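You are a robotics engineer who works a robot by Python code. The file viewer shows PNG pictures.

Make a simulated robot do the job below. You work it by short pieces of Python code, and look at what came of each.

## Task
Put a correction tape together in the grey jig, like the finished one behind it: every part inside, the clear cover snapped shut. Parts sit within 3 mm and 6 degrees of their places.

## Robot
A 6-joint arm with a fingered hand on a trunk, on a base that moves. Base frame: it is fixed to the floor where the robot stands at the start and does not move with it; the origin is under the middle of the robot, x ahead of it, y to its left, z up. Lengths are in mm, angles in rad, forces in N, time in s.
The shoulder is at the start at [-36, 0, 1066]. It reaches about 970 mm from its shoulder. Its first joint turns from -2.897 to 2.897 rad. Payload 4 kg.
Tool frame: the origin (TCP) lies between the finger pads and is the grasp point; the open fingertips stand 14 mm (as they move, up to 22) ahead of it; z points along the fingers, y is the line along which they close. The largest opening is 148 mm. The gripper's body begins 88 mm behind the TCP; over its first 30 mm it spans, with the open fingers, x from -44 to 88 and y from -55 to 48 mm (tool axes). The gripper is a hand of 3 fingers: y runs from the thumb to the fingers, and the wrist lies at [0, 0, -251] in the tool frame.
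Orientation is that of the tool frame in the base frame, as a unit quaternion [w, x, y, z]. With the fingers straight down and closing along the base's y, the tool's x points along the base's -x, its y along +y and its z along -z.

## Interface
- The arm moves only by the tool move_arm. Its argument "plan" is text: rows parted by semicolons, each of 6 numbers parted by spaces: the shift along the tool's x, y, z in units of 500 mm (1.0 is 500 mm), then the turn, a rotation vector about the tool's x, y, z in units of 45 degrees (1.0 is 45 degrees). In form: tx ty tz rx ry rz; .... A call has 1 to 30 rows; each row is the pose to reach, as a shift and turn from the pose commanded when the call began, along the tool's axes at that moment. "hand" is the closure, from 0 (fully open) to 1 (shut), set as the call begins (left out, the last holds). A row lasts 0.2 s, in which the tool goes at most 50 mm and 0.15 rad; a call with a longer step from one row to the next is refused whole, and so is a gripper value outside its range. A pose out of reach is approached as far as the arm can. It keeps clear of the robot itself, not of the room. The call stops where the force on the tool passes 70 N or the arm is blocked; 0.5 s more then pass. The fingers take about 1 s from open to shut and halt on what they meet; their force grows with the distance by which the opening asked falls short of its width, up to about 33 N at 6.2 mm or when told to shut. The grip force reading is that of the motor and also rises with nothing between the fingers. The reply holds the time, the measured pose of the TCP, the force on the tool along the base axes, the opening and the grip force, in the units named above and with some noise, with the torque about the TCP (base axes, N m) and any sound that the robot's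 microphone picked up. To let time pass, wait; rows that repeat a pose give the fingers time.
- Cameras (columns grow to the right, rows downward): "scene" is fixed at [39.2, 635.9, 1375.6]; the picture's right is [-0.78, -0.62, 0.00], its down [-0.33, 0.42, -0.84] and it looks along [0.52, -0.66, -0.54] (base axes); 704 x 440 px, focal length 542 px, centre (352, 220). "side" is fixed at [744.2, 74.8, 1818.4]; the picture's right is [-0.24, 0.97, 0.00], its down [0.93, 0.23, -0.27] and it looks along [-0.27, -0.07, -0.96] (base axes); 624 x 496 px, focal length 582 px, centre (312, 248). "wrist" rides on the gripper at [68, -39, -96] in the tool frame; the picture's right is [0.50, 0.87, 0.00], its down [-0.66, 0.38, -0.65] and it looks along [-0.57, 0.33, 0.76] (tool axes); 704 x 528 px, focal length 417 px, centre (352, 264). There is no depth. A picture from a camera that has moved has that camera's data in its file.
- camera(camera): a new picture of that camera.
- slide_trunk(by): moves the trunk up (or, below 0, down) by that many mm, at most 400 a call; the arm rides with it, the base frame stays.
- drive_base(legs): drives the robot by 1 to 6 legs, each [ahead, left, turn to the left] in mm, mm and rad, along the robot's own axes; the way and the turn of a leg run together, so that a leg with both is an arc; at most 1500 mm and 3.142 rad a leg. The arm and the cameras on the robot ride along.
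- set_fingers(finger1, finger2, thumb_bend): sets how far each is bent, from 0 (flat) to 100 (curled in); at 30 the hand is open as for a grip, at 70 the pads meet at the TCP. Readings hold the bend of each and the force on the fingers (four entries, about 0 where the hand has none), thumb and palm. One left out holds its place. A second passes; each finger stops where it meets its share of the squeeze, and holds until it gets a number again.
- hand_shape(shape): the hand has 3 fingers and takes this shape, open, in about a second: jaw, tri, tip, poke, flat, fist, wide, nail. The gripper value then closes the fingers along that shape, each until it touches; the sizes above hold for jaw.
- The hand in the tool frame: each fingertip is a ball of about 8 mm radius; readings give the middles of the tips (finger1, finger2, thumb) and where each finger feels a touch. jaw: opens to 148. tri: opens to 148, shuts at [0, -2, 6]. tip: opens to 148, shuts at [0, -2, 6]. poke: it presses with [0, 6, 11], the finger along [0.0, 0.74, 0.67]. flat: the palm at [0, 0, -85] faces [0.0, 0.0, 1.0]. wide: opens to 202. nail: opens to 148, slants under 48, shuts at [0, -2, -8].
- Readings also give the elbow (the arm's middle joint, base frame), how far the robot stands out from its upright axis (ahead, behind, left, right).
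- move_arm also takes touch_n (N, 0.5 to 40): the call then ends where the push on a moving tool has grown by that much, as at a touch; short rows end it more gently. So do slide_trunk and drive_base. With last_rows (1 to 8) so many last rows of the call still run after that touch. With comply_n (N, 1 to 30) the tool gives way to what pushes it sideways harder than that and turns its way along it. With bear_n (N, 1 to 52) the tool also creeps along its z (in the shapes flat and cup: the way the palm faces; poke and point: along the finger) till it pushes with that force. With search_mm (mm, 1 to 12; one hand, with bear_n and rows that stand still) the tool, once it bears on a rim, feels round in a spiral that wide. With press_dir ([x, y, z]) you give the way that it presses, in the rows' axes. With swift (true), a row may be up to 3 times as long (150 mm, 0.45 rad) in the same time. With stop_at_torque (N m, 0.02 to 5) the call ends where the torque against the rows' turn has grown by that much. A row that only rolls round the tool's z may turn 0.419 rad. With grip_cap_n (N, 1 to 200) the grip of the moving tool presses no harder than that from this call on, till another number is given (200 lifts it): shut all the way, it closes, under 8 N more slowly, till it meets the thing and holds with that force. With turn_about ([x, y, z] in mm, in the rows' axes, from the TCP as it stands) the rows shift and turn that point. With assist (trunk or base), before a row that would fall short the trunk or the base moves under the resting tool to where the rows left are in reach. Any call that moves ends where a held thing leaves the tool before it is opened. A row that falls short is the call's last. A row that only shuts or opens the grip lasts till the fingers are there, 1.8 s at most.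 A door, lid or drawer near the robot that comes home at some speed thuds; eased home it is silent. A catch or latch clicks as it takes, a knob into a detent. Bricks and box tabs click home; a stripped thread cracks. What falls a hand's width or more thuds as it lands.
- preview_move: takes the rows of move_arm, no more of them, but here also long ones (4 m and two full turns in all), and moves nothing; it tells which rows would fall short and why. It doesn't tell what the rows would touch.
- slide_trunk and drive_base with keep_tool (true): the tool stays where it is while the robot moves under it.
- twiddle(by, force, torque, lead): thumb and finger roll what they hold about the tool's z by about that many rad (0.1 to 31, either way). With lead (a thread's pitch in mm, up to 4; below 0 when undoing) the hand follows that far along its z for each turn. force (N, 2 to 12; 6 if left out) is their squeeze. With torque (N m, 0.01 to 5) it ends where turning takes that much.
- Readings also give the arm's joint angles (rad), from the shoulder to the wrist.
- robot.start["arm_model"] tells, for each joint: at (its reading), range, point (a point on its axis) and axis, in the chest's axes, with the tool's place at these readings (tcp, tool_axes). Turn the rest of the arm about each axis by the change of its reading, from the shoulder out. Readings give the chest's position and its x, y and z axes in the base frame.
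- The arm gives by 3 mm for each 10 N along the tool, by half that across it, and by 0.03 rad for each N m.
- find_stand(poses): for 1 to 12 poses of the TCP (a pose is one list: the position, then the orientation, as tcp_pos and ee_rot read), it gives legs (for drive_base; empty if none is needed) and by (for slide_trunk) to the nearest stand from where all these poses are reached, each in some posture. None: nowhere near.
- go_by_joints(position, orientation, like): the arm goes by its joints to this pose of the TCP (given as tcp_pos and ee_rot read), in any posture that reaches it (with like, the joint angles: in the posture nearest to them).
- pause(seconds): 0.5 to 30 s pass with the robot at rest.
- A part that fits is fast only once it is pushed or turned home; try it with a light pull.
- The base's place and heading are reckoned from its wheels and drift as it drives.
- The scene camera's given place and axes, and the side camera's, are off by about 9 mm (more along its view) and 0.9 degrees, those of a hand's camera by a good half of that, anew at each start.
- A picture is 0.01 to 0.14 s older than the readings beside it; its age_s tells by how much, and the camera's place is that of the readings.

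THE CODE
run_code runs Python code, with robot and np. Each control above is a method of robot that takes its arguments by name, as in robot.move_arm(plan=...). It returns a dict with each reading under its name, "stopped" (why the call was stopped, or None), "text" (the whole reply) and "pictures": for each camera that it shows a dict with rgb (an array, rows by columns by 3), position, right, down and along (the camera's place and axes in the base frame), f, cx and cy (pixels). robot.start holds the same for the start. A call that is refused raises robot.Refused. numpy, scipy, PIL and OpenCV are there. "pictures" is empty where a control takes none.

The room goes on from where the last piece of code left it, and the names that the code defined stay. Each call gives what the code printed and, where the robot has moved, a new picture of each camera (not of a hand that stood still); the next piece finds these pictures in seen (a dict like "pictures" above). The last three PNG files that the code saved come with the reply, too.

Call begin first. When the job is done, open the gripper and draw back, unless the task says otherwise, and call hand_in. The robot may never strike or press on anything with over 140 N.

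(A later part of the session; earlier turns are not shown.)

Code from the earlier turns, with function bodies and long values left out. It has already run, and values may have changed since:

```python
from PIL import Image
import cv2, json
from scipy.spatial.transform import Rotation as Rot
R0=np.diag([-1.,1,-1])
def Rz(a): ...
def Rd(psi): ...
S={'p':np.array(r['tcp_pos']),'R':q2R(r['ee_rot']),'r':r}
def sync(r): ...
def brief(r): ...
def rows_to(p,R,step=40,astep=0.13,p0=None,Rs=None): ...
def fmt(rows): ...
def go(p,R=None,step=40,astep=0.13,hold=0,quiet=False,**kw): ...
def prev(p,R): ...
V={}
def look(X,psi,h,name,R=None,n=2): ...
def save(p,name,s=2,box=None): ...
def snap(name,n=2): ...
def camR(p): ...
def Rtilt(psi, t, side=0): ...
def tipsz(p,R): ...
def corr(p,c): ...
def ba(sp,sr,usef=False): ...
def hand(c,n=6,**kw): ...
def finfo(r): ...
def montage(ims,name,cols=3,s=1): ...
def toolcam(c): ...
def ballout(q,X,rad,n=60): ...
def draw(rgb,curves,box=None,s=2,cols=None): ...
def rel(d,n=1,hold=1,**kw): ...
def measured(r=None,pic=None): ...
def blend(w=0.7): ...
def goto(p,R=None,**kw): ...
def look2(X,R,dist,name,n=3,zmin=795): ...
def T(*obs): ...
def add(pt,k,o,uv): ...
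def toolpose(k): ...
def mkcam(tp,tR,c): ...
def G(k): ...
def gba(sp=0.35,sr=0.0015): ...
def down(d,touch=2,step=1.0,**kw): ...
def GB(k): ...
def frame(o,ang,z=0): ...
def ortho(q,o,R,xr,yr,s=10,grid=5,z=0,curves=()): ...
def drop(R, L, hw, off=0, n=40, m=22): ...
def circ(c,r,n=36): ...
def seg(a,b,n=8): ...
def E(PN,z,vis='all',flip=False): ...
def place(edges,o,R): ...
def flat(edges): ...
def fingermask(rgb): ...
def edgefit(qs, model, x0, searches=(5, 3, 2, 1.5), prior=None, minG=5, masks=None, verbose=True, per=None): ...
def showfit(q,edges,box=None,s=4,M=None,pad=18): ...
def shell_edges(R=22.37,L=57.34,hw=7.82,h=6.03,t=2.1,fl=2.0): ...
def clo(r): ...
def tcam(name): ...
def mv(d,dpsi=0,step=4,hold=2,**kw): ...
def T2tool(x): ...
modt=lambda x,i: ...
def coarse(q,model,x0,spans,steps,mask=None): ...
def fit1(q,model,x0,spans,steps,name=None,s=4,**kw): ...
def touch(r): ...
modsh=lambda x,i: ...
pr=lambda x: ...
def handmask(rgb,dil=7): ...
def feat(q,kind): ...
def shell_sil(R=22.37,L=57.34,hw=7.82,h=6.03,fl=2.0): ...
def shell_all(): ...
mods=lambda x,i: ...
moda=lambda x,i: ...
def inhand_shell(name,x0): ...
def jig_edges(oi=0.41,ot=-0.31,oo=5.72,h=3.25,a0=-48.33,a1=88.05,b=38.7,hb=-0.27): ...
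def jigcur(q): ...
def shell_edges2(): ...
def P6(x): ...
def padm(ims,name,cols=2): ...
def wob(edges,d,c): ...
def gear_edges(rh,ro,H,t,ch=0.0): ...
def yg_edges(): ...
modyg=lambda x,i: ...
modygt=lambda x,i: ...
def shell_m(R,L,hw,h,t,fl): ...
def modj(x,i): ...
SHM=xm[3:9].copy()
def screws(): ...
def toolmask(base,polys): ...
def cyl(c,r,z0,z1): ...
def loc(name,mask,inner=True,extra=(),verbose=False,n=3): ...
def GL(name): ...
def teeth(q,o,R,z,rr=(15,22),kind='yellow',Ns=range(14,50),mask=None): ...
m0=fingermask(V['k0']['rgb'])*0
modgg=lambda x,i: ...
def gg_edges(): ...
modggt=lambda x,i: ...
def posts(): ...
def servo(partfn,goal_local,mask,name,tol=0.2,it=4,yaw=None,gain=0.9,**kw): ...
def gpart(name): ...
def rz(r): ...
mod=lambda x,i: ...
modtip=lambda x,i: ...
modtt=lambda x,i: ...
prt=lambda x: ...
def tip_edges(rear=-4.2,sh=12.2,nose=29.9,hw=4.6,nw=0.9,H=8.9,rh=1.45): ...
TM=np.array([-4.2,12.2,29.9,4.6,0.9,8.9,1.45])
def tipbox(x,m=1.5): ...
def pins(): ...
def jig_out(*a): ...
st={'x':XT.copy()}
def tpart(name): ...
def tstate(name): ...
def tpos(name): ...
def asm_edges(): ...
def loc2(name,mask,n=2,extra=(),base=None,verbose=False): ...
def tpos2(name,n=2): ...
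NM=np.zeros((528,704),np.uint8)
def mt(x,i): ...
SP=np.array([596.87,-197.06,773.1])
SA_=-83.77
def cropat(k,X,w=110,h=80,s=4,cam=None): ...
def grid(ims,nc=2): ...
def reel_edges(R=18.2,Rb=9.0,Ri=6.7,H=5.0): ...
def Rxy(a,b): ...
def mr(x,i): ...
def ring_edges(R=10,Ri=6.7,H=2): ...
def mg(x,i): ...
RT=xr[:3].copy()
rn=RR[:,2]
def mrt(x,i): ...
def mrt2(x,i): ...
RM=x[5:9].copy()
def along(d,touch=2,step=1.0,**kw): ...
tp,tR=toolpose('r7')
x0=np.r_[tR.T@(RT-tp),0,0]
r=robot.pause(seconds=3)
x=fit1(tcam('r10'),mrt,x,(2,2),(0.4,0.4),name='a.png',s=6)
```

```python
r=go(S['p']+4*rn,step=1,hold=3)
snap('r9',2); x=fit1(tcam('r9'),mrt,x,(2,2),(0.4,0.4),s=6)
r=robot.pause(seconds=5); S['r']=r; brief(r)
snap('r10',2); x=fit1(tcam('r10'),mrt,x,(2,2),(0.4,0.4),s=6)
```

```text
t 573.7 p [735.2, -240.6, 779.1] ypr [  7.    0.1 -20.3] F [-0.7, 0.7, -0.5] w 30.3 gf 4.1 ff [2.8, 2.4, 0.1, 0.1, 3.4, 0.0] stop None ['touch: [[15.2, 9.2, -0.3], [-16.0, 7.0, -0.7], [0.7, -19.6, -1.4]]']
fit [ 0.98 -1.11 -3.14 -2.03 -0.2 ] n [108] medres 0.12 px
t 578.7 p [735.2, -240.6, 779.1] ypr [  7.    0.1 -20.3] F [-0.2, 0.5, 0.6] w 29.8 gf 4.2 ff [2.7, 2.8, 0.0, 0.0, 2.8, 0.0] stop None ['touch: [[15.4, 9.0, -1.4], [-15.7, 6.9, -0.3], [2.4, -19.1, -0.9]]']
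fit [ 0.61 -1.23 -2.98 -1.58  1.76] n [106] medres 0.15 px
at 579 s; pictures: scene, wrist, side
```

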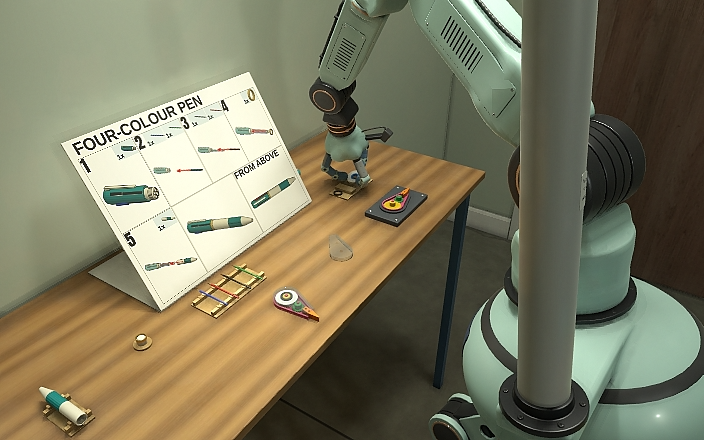

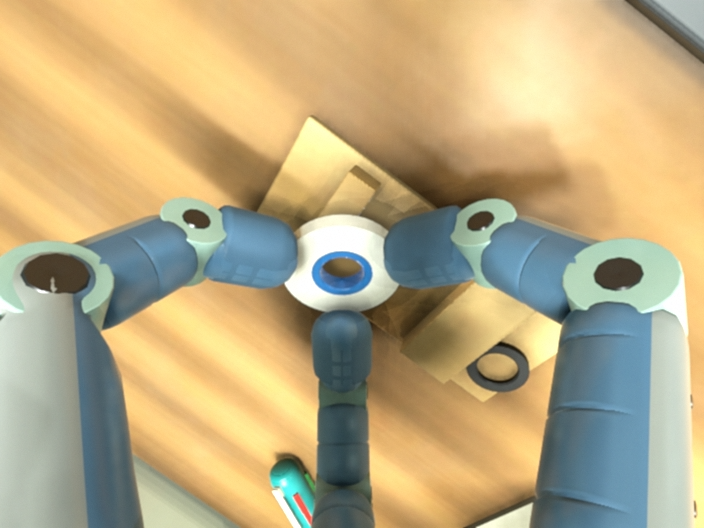

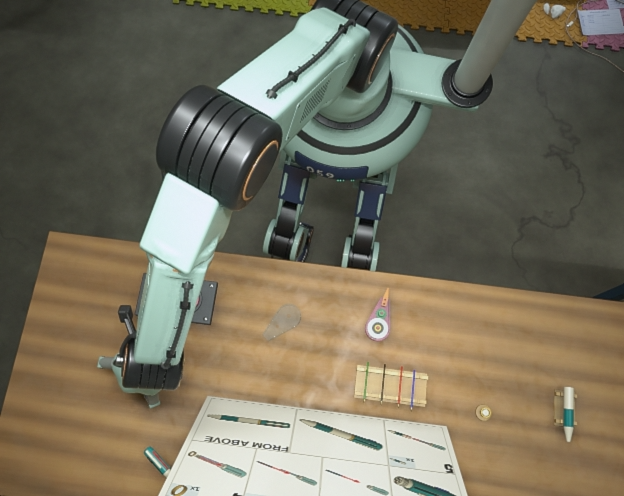

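```python
go([728,-238,797],Rd(-10),step=6,astep=0.06,quiet=True)
r=go([SP[0]-0.5,SP[1]-1,797],Rd(-53.4),step=14,astep=0.08,hold=2)
snap('r11',3); x=fit1(tcam('r11'),mrt,x,(2,2),(0.4,0.4),s=6)
st['r']=x
def rmask(name,x,m=1.5):
    base=fingermask(V[name]['rgb'])|m0*0
    return toolmask(base,[cyl(x[:2],RM[0]+m,x[2]-1,x[2]+6.5)])
Image.fromarray((V['r11']['rgb']*(1-0.5*rmask('r11',x)[...,None])).astype(np.uint8)).resize((1408,1056)).save('a.png')
```

```text
t 583.2 p [596.1, -196.6, 798.9] ypr [-53.3   0.1  -0.3] F [0.0, 0.8, -0.4] w 29.9 gf 4.1 ff [3.1, 2.2, 0.1, 0.0, 3.0, 0.0] stop None ['touch: [[16.1, 8.0, -0.8], [-16.4, 5.4, -0.5], [1.9, -19.2, -0.7]]']
fit [ 1.   -1.1  -2.6  -1.    0.59] n [54] medres 0.21 px
at 583 s; pictures: scene, wrist, side, a.png
```

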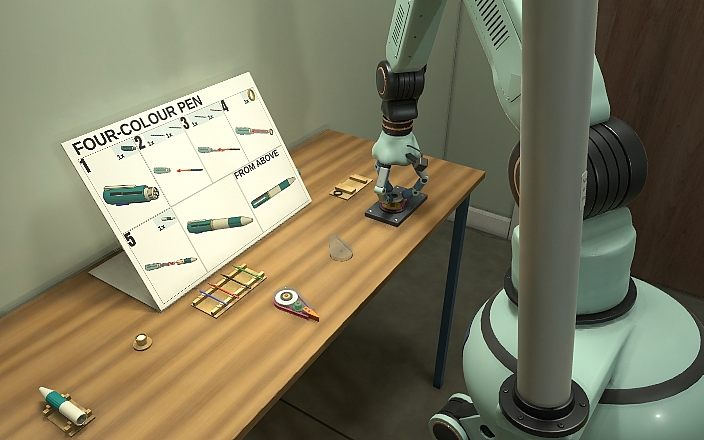

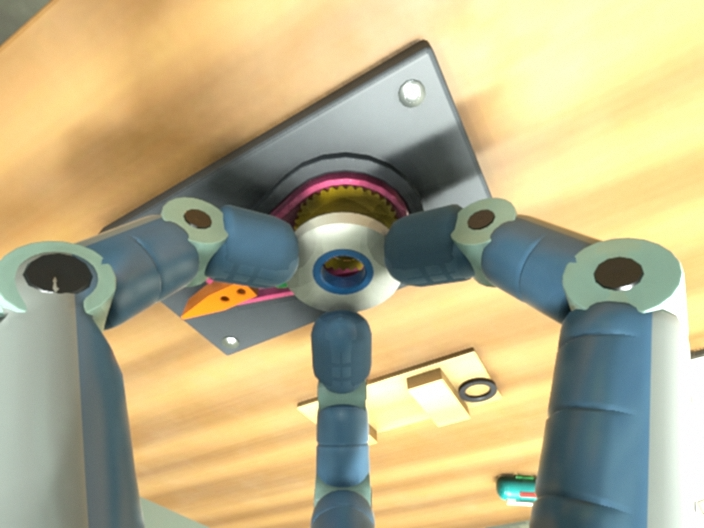

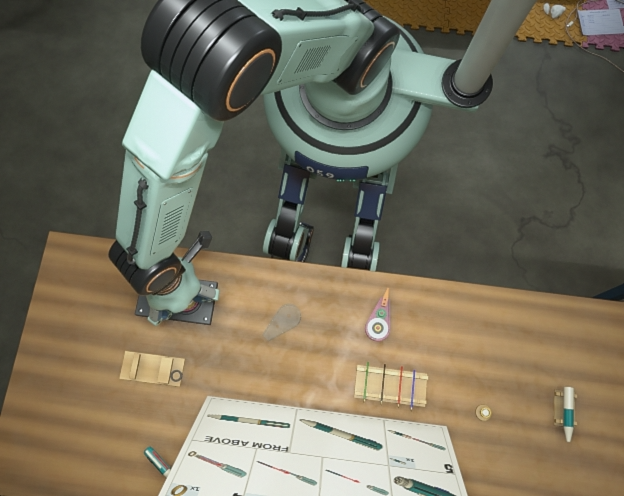

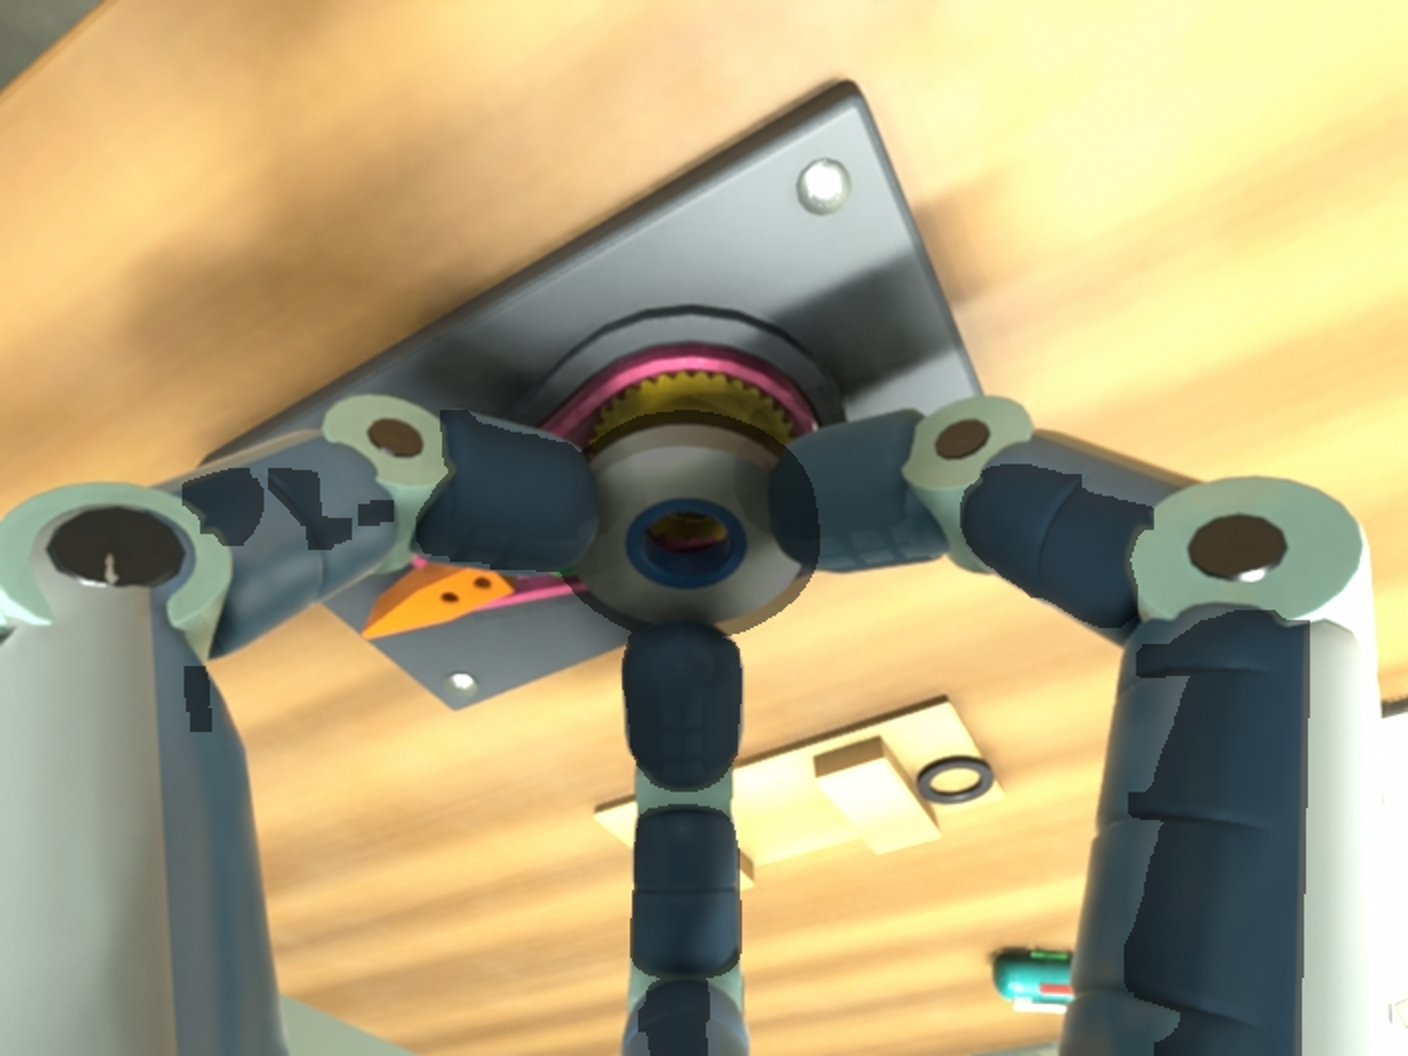

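```python
def fmask2(rgb,dil=5):
    f=rgb.astype(int); m=((f[...,2]>f[...,0]+2)|((f[...,1]>f[...,0]+6)&(f.sum(2)<620))).astype(np.uint8)
    m[245:300,305:380]=0
    m=cv2.morphologyEx(m,cv2.MORPH_OPEN,np.ones((3,3))); m=cv2.morphologyEx(m,cv2.MORPH_CLOSE,np.ones((15,15))); return cv2.dilate(m,np.ones((dil,dil)))
FM=fmask2(V['r10']['rgb']); FM[225:310,303:381]=0
FM|=toolmask(NM,[])
MKR=toolmask(handmask(V['r10']['rgb']),[cyl(x[:2],RM[0]+1.5,x[2]-1,x[2]+6.5)])
def tipedges_top(): return place([e for e in tip_edges(*TM) if e[2]=='all'],np.array([45.45,0,2.4]),np.eye(3))
def rpos(name,n=2,verbose=False):
    base=asm_edges()[:2]+tipedges_top()
    tp,tR=loc2(name,MKR,n=n,base=base,verbose=verbose)
    x=edgefit([tcam(name)],mrt,st['r'],searches=(3,2,1.5),masks=[FM],verbose=verbose,prior=lambda x:[(x[2]+3)/0.15]); st['r']=x
    rpos.im=showfit(tcam(name),mrt(x,0),M=edgefit.M[0],s=6)
    R=R0@Rxy(x[3],x[4]); b=x[:3]+R@[0,0,-RM[3]]; w=tp+tR@b-loc.S[0]; nn=tR@R[:,2]
    print('bore bottom - hub',w,'tilt',np.degrees(nn[:2]),'inhand',x,'locx',loc.x); rpos.T=(tp,tR); return w,nn
w,nn=rpos('r11',n=0,verbose=True)
Image.fromarray(loc.im).save('a.png'); Image.fromarray(rpos.im).save('b.png')
Image.fromarray(np.hstack([(V['r11']['rgb']*(1-0.5*m[...,None])).astype(np.uint8) for m in (FM,MKR)])).save('c.png')
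```

```text
fit [-0.07  0.52  0.06  0.1   0.09 -0.17 -0.08 -0.1   0.23] n [212] medres 0.26 px
fit [ 1.28 -1.19 -2.98 -1.08  0.7 ] n [124] medres 0.28 px
bore bottom - hub [-2.76  0.39 23.29] tilt [1.46 0.24] inhand [ 1.28 -1.19 -2.98 -1.08  0.7 ] locx [-0.07  0.52  0.06  0.1   0.09 -0.17 -0.08 -0.1   0.23]
at 583 s; pictures: a.png, b.png, c.png
```

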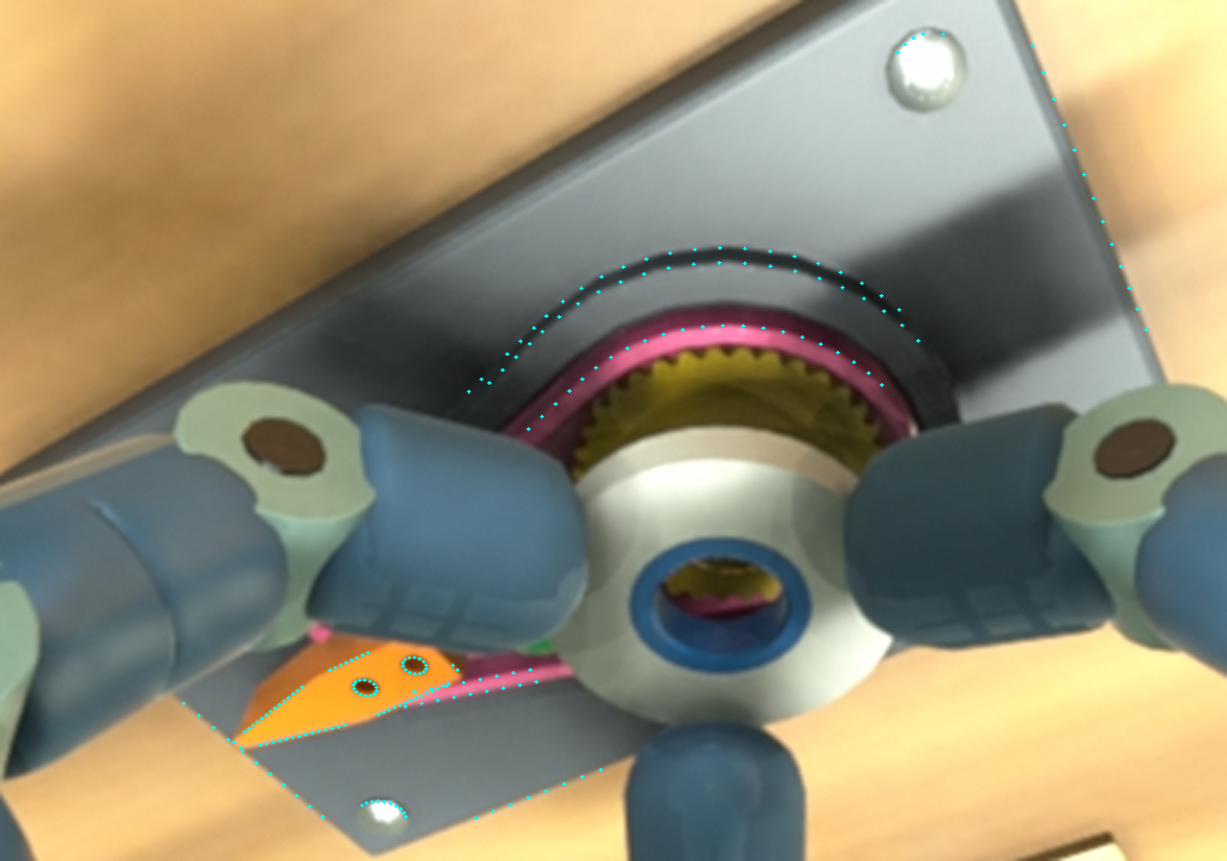

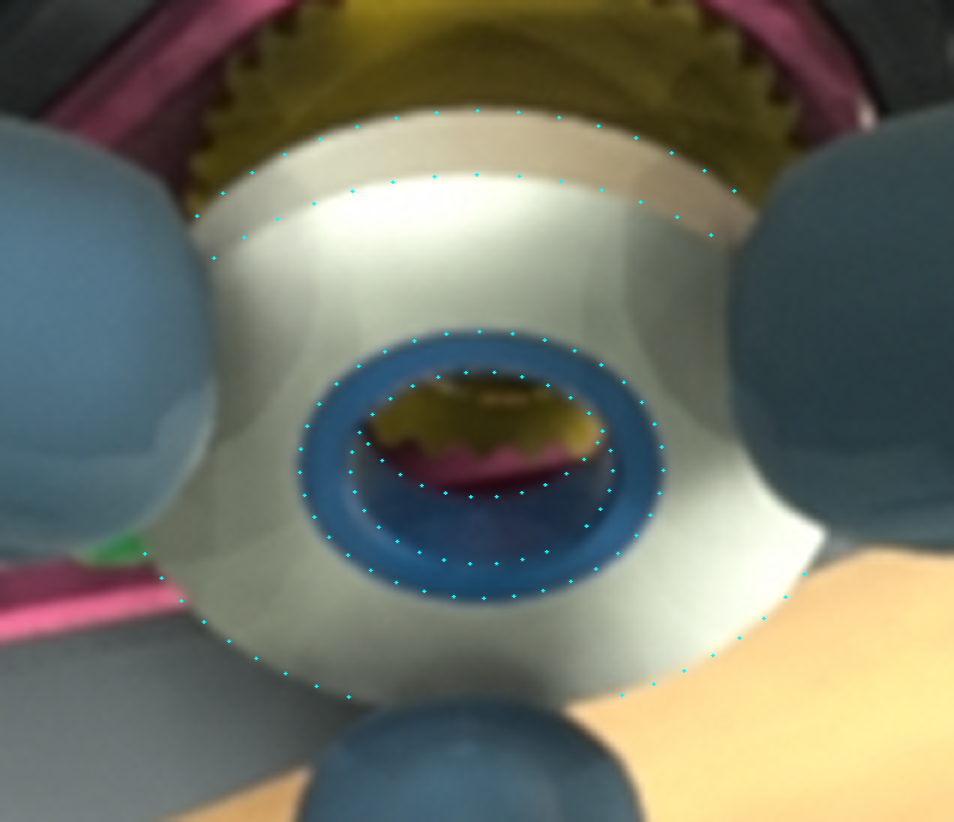

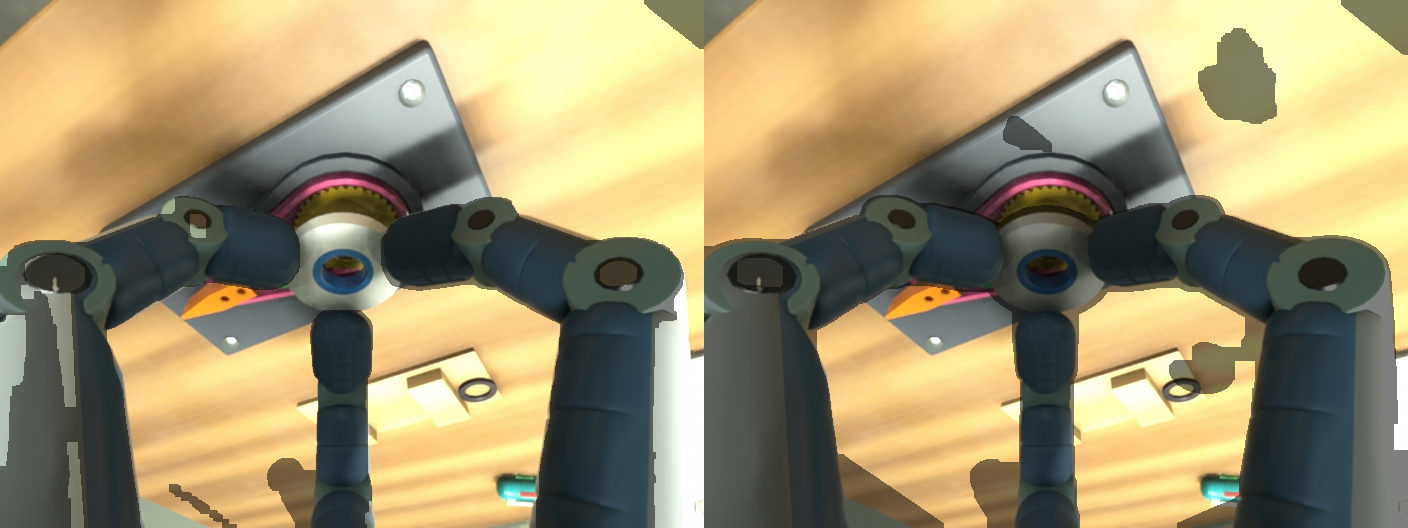

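```python
def rservo(z,name,it=4,tol=0.25,tilt=True):
    for k in range(it):
        w,nn=rpos(name); tp,tR=rpos.T; S['p']=tp.copy(); S['R']=tR.copy(); e=np.array([0,0,z])-w
        if (np.linalg.norm(e[:2])<tol and abs(e[2])<0.6) or k==it-1: break
        Rn=tR
        if tilt and k==0: Rn=Rot.from_rotvec(np.cross(nn,[0,0,1])).as_matrix()@tR
        r=go(tp+e*(0.85 if np.linalg.norm(e)<2 else 1),Rn,step=3,hold=2,quiet=True)
        if r['stopped']: brief(r); break
    return w
w=rservo(13.2,'r12',it=5)
Image.fromarray(loc.im).save('a.png'); Image.fromarray(rpos.im).save('b.png')
```

```text
bore bottom - hub [-2.74  0.4  23.29] tilt [1.4  0.19] inhand [ 1.26 -1.18 -2.96 -0.97  0.69] locx [-0.07  0.5   0.05  0.12  0.06 -0.17 -0.1  -0.09  0.24]
bore bottom - hub [ 0.78 -1.56 13.71] tilt [ 1.05 -1.37] inhand [ 1.07 -0.99 -3.68 -1.22  2.17] locx [ 0.14 -0.14  0.38  0.04  0.15 -0.05  0.01  0.01  0.16]
bore bottom - hub [-0.11 -0.33 12.05] tilt [ 2.3  -2.69] inhand [ 0.55 -0.93 -3.6  -1.4   3.99] locx [-0.35  0.05 -0.58  0.01  0.09 -0.02  0.23 -0.32 -0.12]
bore bottom - hub [-0.52  1.14 12.39] tilt [-0.07 -1.29] inhand [ 0.96 -1.37 -2.84 -0.3   1.42] locx [ 0.14 -0.04  0.3   0.04  0.12 -0.06  0.33 -0.35 -0.06]
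!! ended off target by 1.5
t 587.4 p [599.5, -198.5, 787.9] ypr [-53.3  -0.4   1.1] F [0.9, 0.2, 0.6] w 15.0 gf 0.1 ff [0.0, 0.1, 0.0, 0.1, 0.0, 0.0] stop stopped in row 3: the held thing left the tool; the commanded pose is now the measured one ['stopped in row 3: the held thing left the tool; the commanded pose is now the measured one']
at 588 s; pictures: scene, wrist, side, a.png, b.png
```

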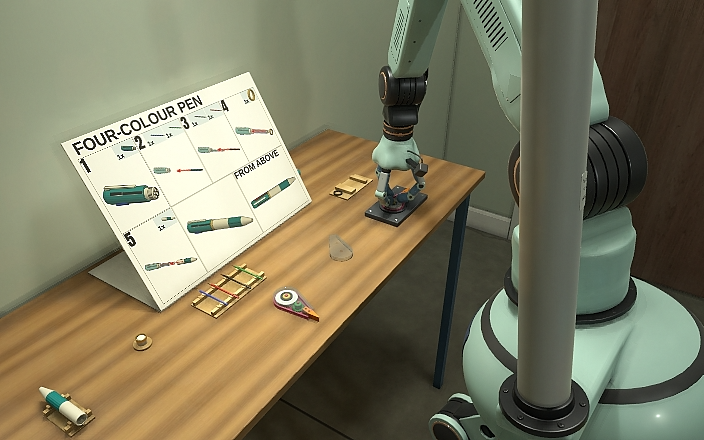

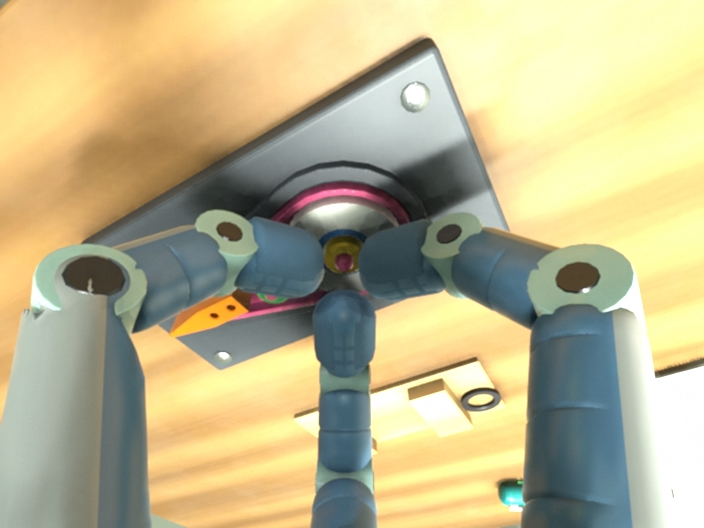

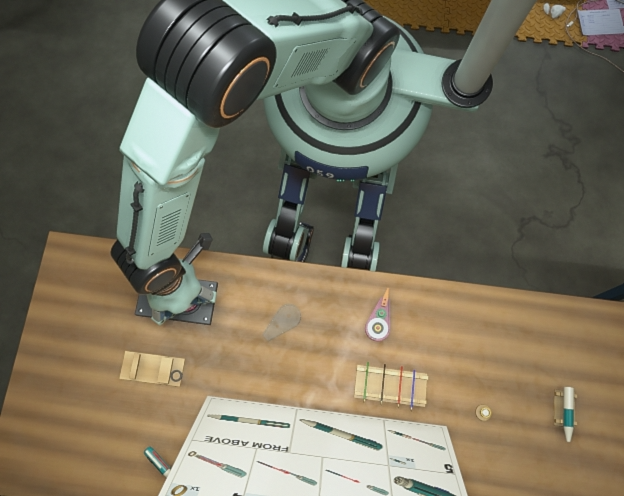

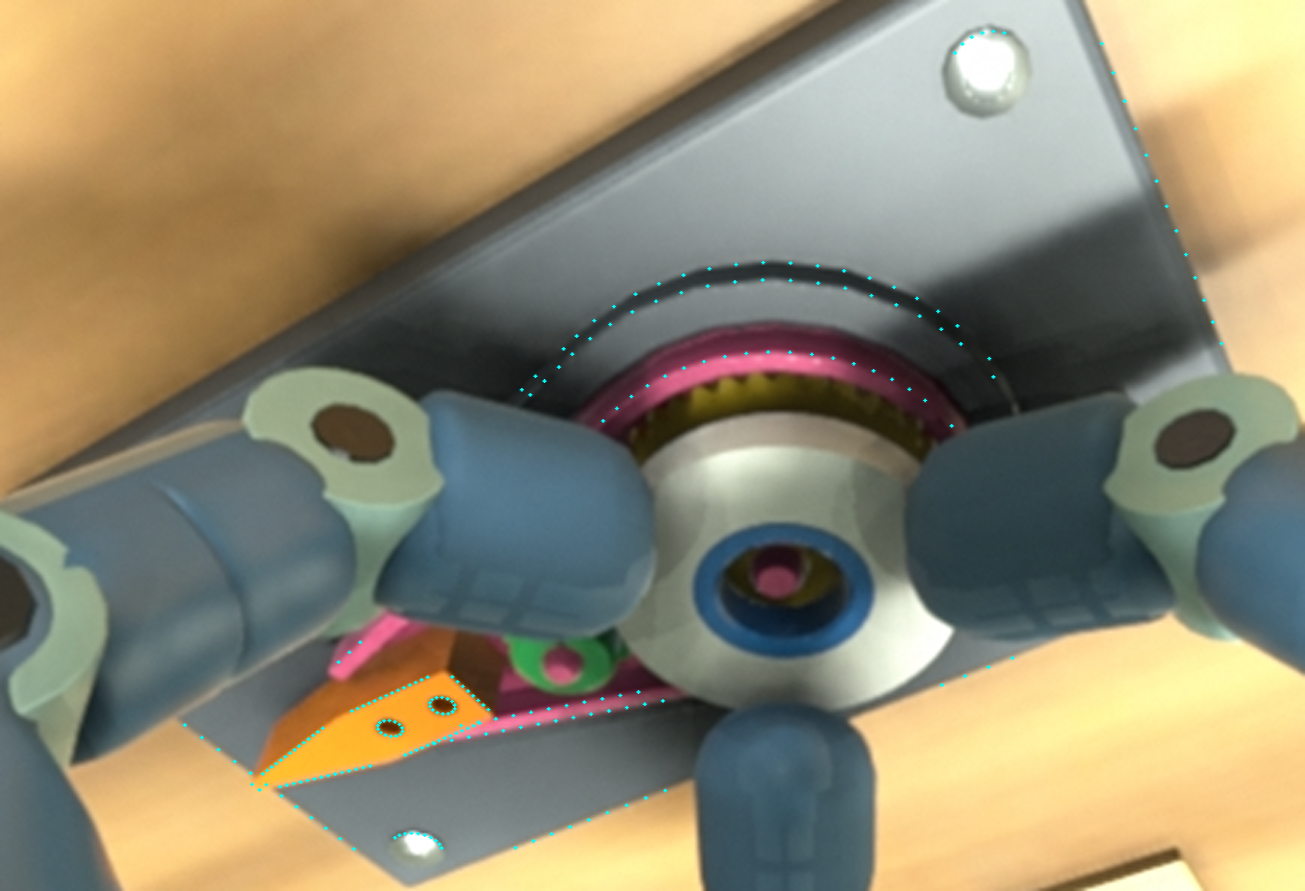

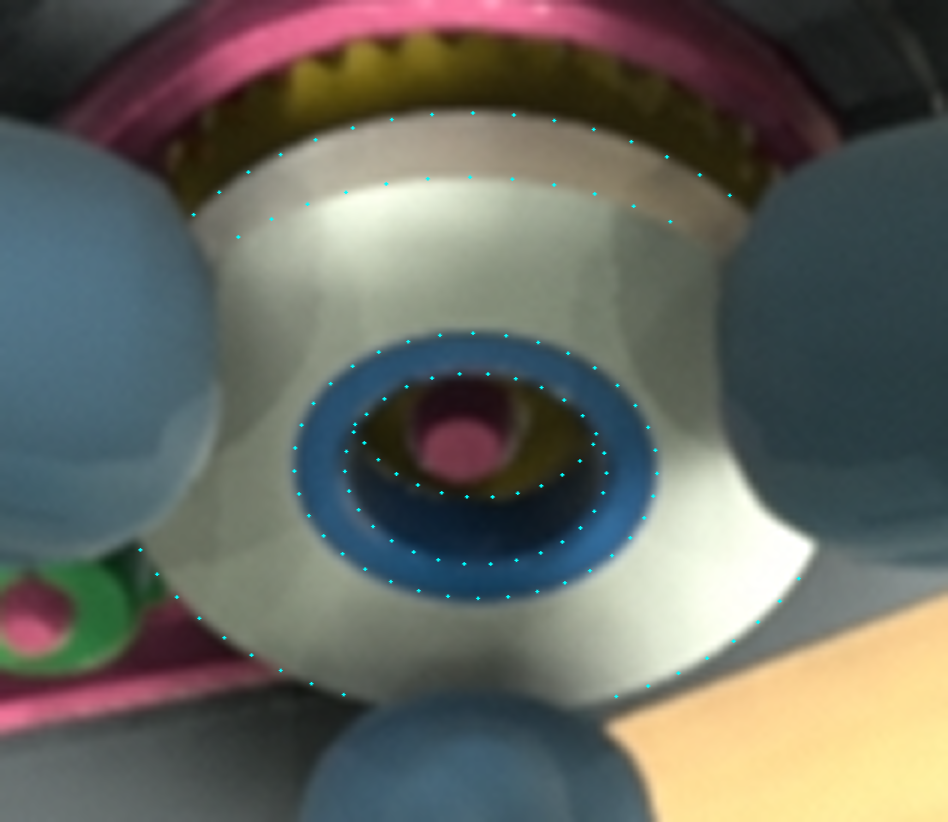

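```python
r=hand(clo(20),n=3); brief(r)
mv([0,0,25],step=5,hold=0,quiet=True)
hand(0.0,n=5)
hub=SP+[0,0,8]
look2(hub,Rd(-20),45,'u4',zmin=794)
look2(hub,Rd(-110),45,'u5',zmin=794)
look2(hub,Rd(-200),45,'u6',zmin=794)
Image.fromarray(grid([cropat(k,SP+Rz(SA_)@[18,0,6],w=150,h=110,s=3) for k in ('u4','u5','u6')])).save('a.png')
```

```text
t 588.9 p [599.5, -198.5, 787.9] ypr [-53.3  -0.4   1.1] F [0.3, -0.3, 0.4] w 22.8 gf 0.1 ff [0.0, 0.1, 0.1, 0.0, 0.0, 0.0] stop None []
t 594.6 p [574.3, -203.9, 811.8] ypr [-20.4   0.    0. ] F [1.2, -0.6, 0.0] w 147.5 gf 0.1 ff [0.0, 0.0, 0.0, 0.0, 0.0, 0.0] stop None []
t 598.4 p [591.4, -174.5, 812.9] ypr [-110.3    0.1   -0.3] F [1.4, -0.7, -0.1] w 147.5 gf 0.1 ff [0.0, 0.1, 0.0, 0.0, 0.0, 0.0] stop None []
t 602.2 p [620.3, -191.8, 812.0] ypr [160.2   0.4   0.1] F [0.8, 0.6, 0.3] w 147.5 gf 0.1 ff [0.0, 0.1, 0.0, 0.0, 0.2, 0.0] stop None []
at 602 s; pictures: scene, wrist, side, a.png
```

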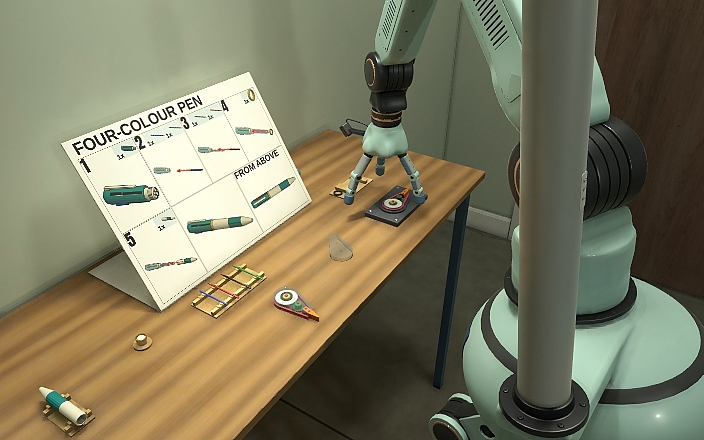

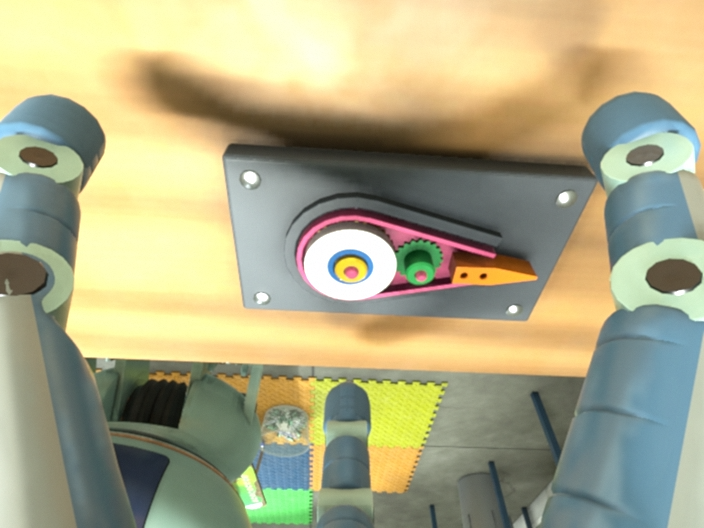

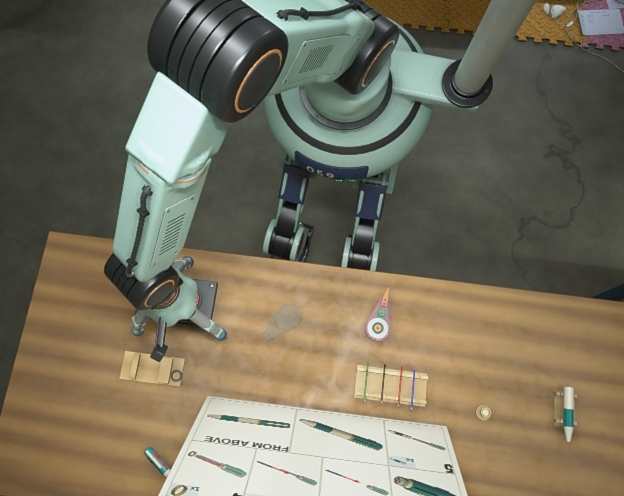

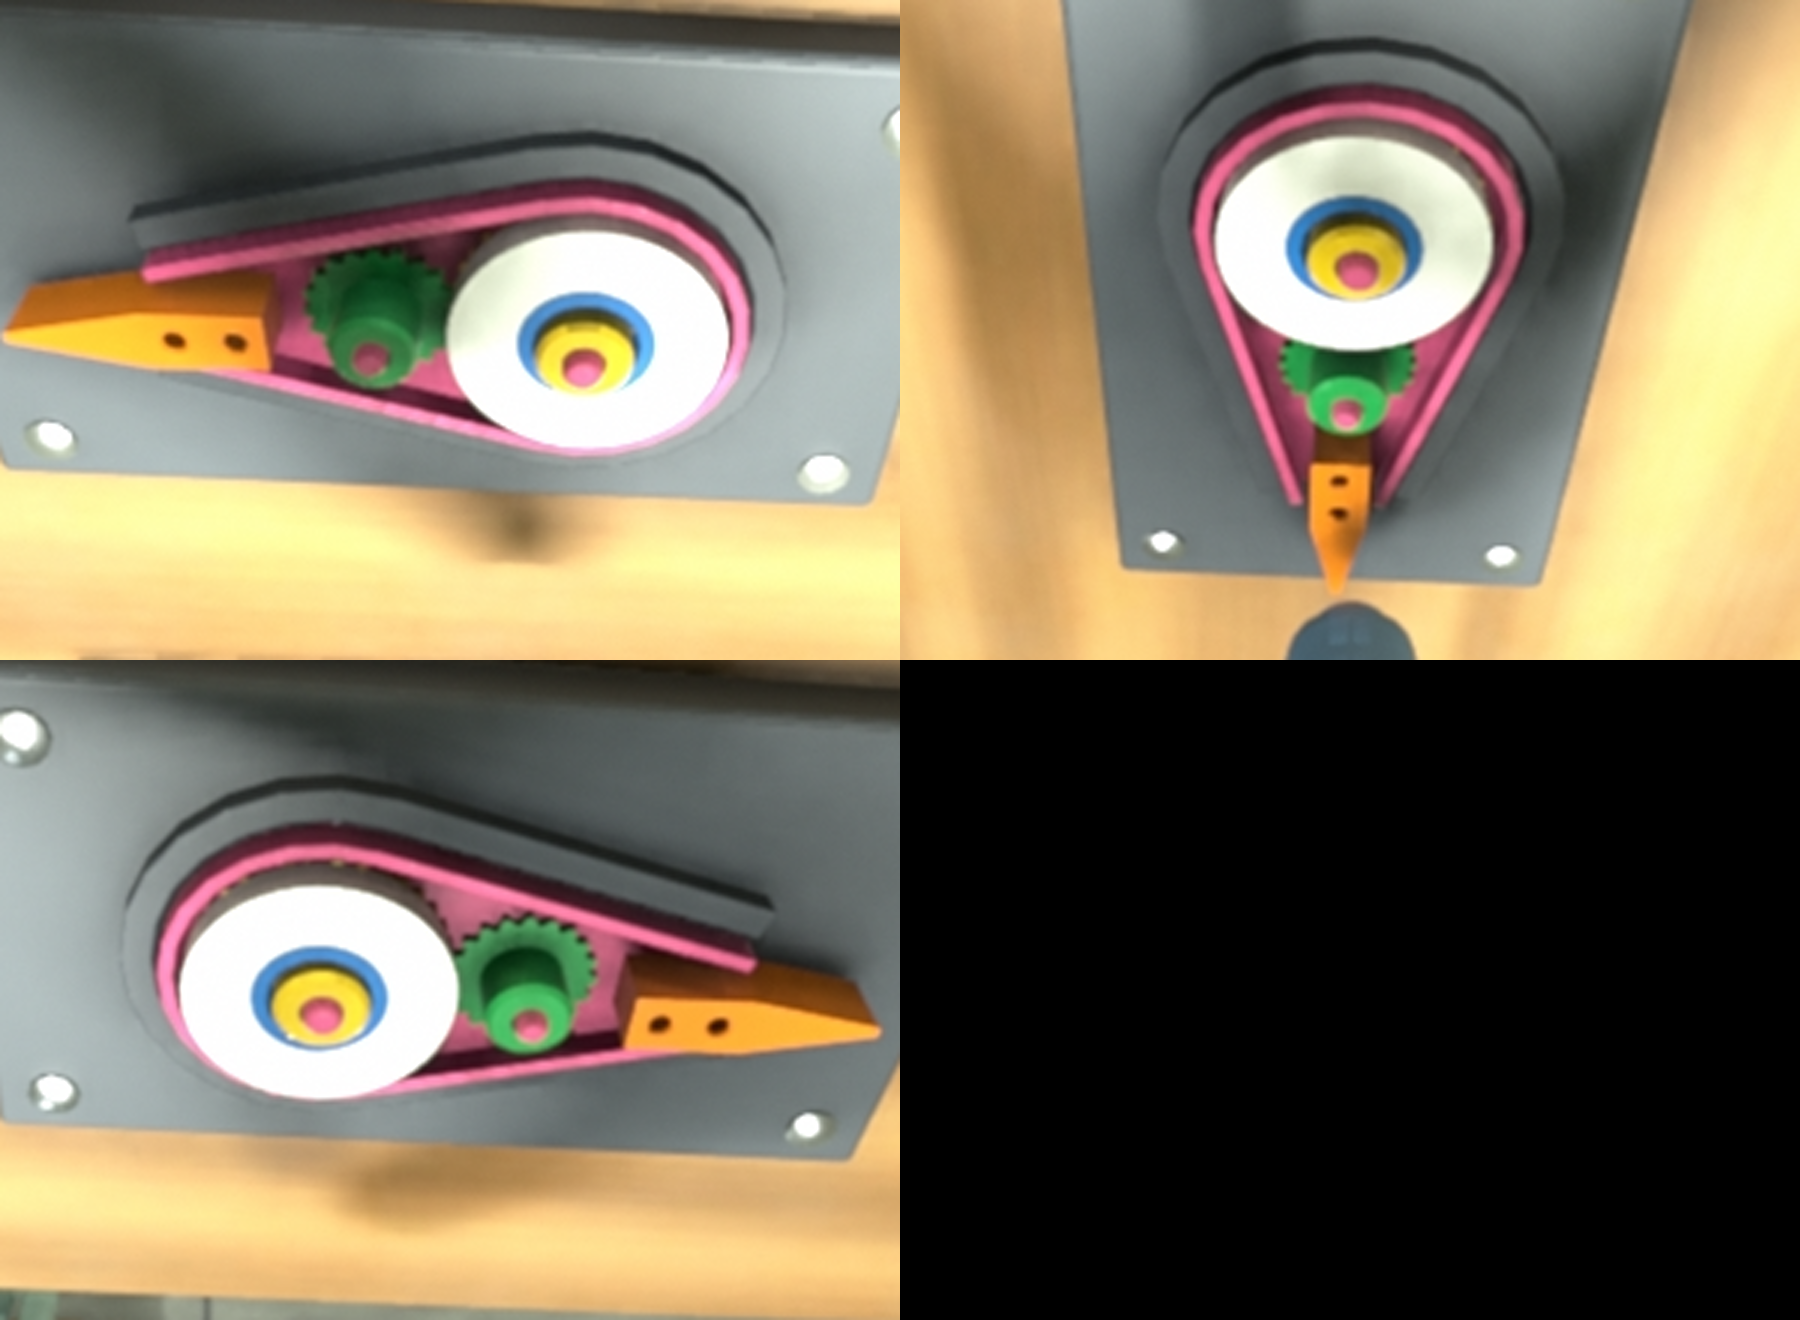

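```python
def base2():
    R,L,hw,h,t,fl=SHM
    return [E(drop(R,L,hw),h,'both')]+place(gg_edges()[2:],np.array([27.9,0,2.36]),np.eye(3))+tipedges_top()
qs=[];Ss=[]
for k in ('u4','u5','u6'):
    loc2(k,NM,n=0,verbose=True,base=base2()); qs.append(GL(k)); Ss.append(loc.S); print(loc.S)
def mt(x,i):
    o,a=Ss[i]; return place(reel_edges(*x[5:8],5.0)[:2],o+Rz(a)@x[:3],Rz(a)@Rxy(x[3],x[4]))
x=edgefit(qs,mt,[0,0,9,0,0,18.6,9.2,6.6],searches=(4,2,1.5),masks=[NM]*3)
Image.fromarray(grid([showfit(qs[i],mt(x,i),M=edgefit.M[i],s=5) for i in range(3)],3)).save('a.png')
# sample: reel and ring
ks=['s0','s1','s2']; qs2=[G(k) for k in ks]
X0=T(dict()) if False else None
```

```text
fit [-0.24 -0.34  0.1   0.19 -0.03  0.06 -0.25 -0.09  0.18] n [376] medres 0.29 px
(array([ 596.62, -197.15,  773.1 ]), np.float64(-83.58904843765343))
fit [ 0.46 -0.29 -0.49 -0.28 -0.02  0.03 -0.29 -0.2  -0.03] n [360] medres 0.12 px
(array([ 596.58, -197.26,  773.1 ]), np.float64(-83.80038821521258))
fit [ 1.1  -0.11 -0.01 -0.01 -0.05  0.12 -0.3  -0.14 -0.19] n [384] medres 0.10 px
(array([ 596.57, -197.2 ,  773.1 ]), np.float64(-83.96224269117299))
fit [-0.56 -0.65  9.43 -0.   -0.08 18.77  9.21  6.6 ] n [93, 96, 96] medres 0.13 px
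at 602 s; pictures: a.png
```

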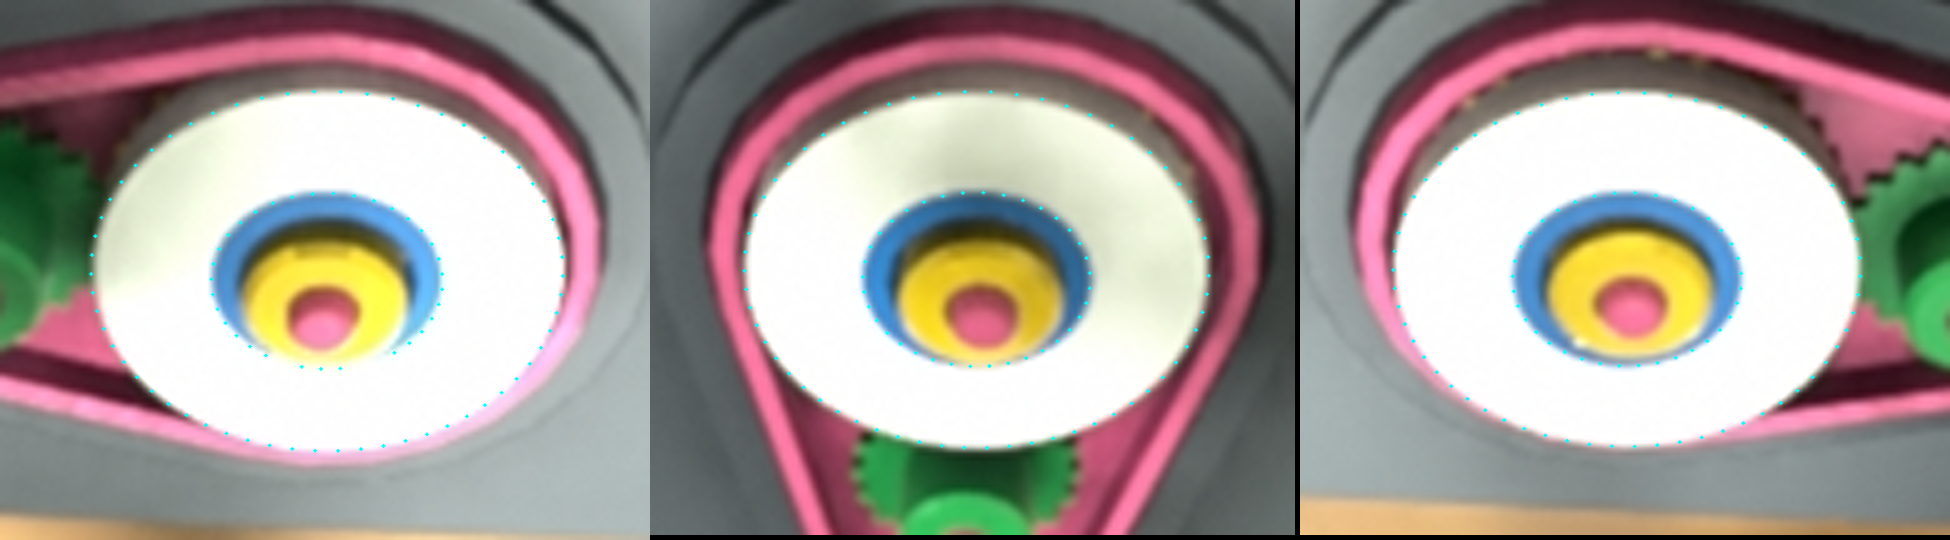

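```python
SP=np.array([596.59,-197.2,773.1]); SA_=-83.8
KC=np.array([731.4,-177.5,766.2])
go([690,-190,830],Rd(-120),step=25,quiet=True)
r=robot.hand_shape(shape='poke'); S['r']=r; print(r['fingertips'],r['bend'])
goto([725,-175,815],Rd(-120),step=20)
snap('k4',3); print(S['r']['fingertips'])
```

```text
[[15.3, 8.9, -30.9], [-15.1, 9.3, -30.7], [-0.1, 4.3, 4.9]] [78.0, 78.0, 92.0]
t 608.3 p [725.2, -175.9, 814.2] ypr [-120.2    0.1   -0.1] F [0.0, 0.4, -0.6] w 0.0 gf 0.1 ff [0.0, 0.1, 0.0, 0.0, 0.1, 0.0] stop None []
[[15.9, 10.1, -32.5], [-16.3, 9.0, -32.3], [0.5, 0.2, 6.1]]
at 608 s; pictures: scene, wrist, side
```

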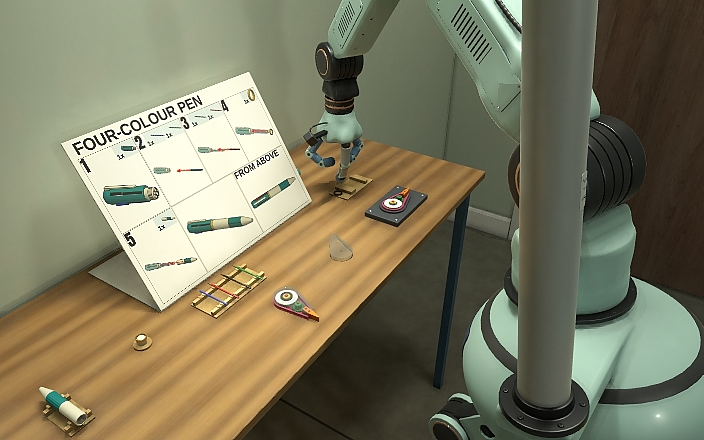

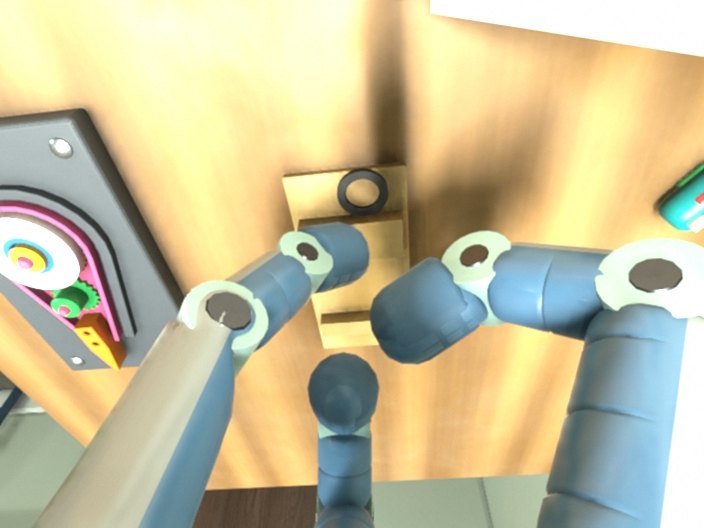

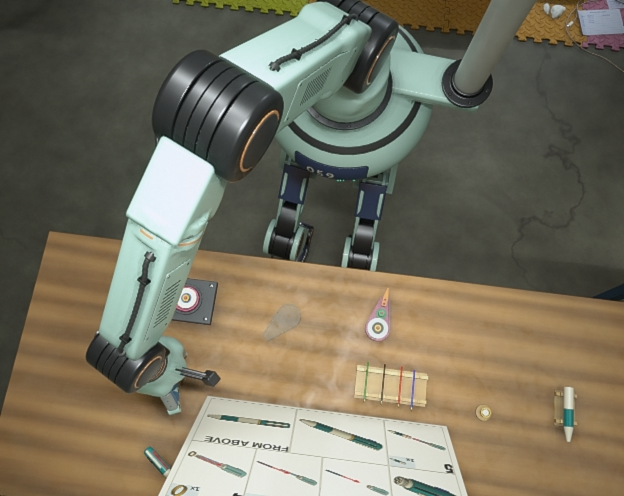

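```python
def ringw(name,X,z=None,span=4,s=6,out=None,mask=None):
    z=X[2] if z is None else z
    m=lambda x,i: place(ring_edges(10.5,6.8,1.8),np.array([x[0],x[1],z]),np.eye(3))
    x=fit1(G(name),m,X[:2],(span,span),(0.4,0.4),name=out,s=s,masks=[fingermask(V[name]['rgb']) if mask is None else mask]); return np.r_[x,z]
K=ringw('k4',KC,out='a.png'); print(K)
ft=np.array([0.3,0.3,6.1]); tgt=K+[0,0.8,0]-Rd(-120)@ft; tgt[2]=787
goto(tgt,Rd(-120),step=8)
snap('k5',3); K2=ringw('k5',K,out='b.png'); tp,tR=toolpose('k5'); print(K2, 'finger',tp+tR@ft, S['r']['fingertips'])
```

```text
fit [ 732.16 -177.96] n [105] medres 0.27 px
[ 732.16 -177.96  766.2 ]
t 609.6 p [731.6, -177.1, 786.2] ypr [-119.7    0.     0. ] F [0.0, 0.2, -0.3] w 0.0 gf 0.2 ff [0.0, 0.0, 0.0, 0.0, 0.1, 0.1] stop None []
fit [ 732.18 -177.15] n [56] medres 0.30 px
[ 732.18 -177.15  766.2 ] finger [ 732.19 -176.98  780.63] [[15.9, 10.1, -32.5], [-16.3, 9.0, -32.3], [0.5, 0.2, 6.1]]
at 610 s; pictures: scene, wrist, side, a.png, b.png
```

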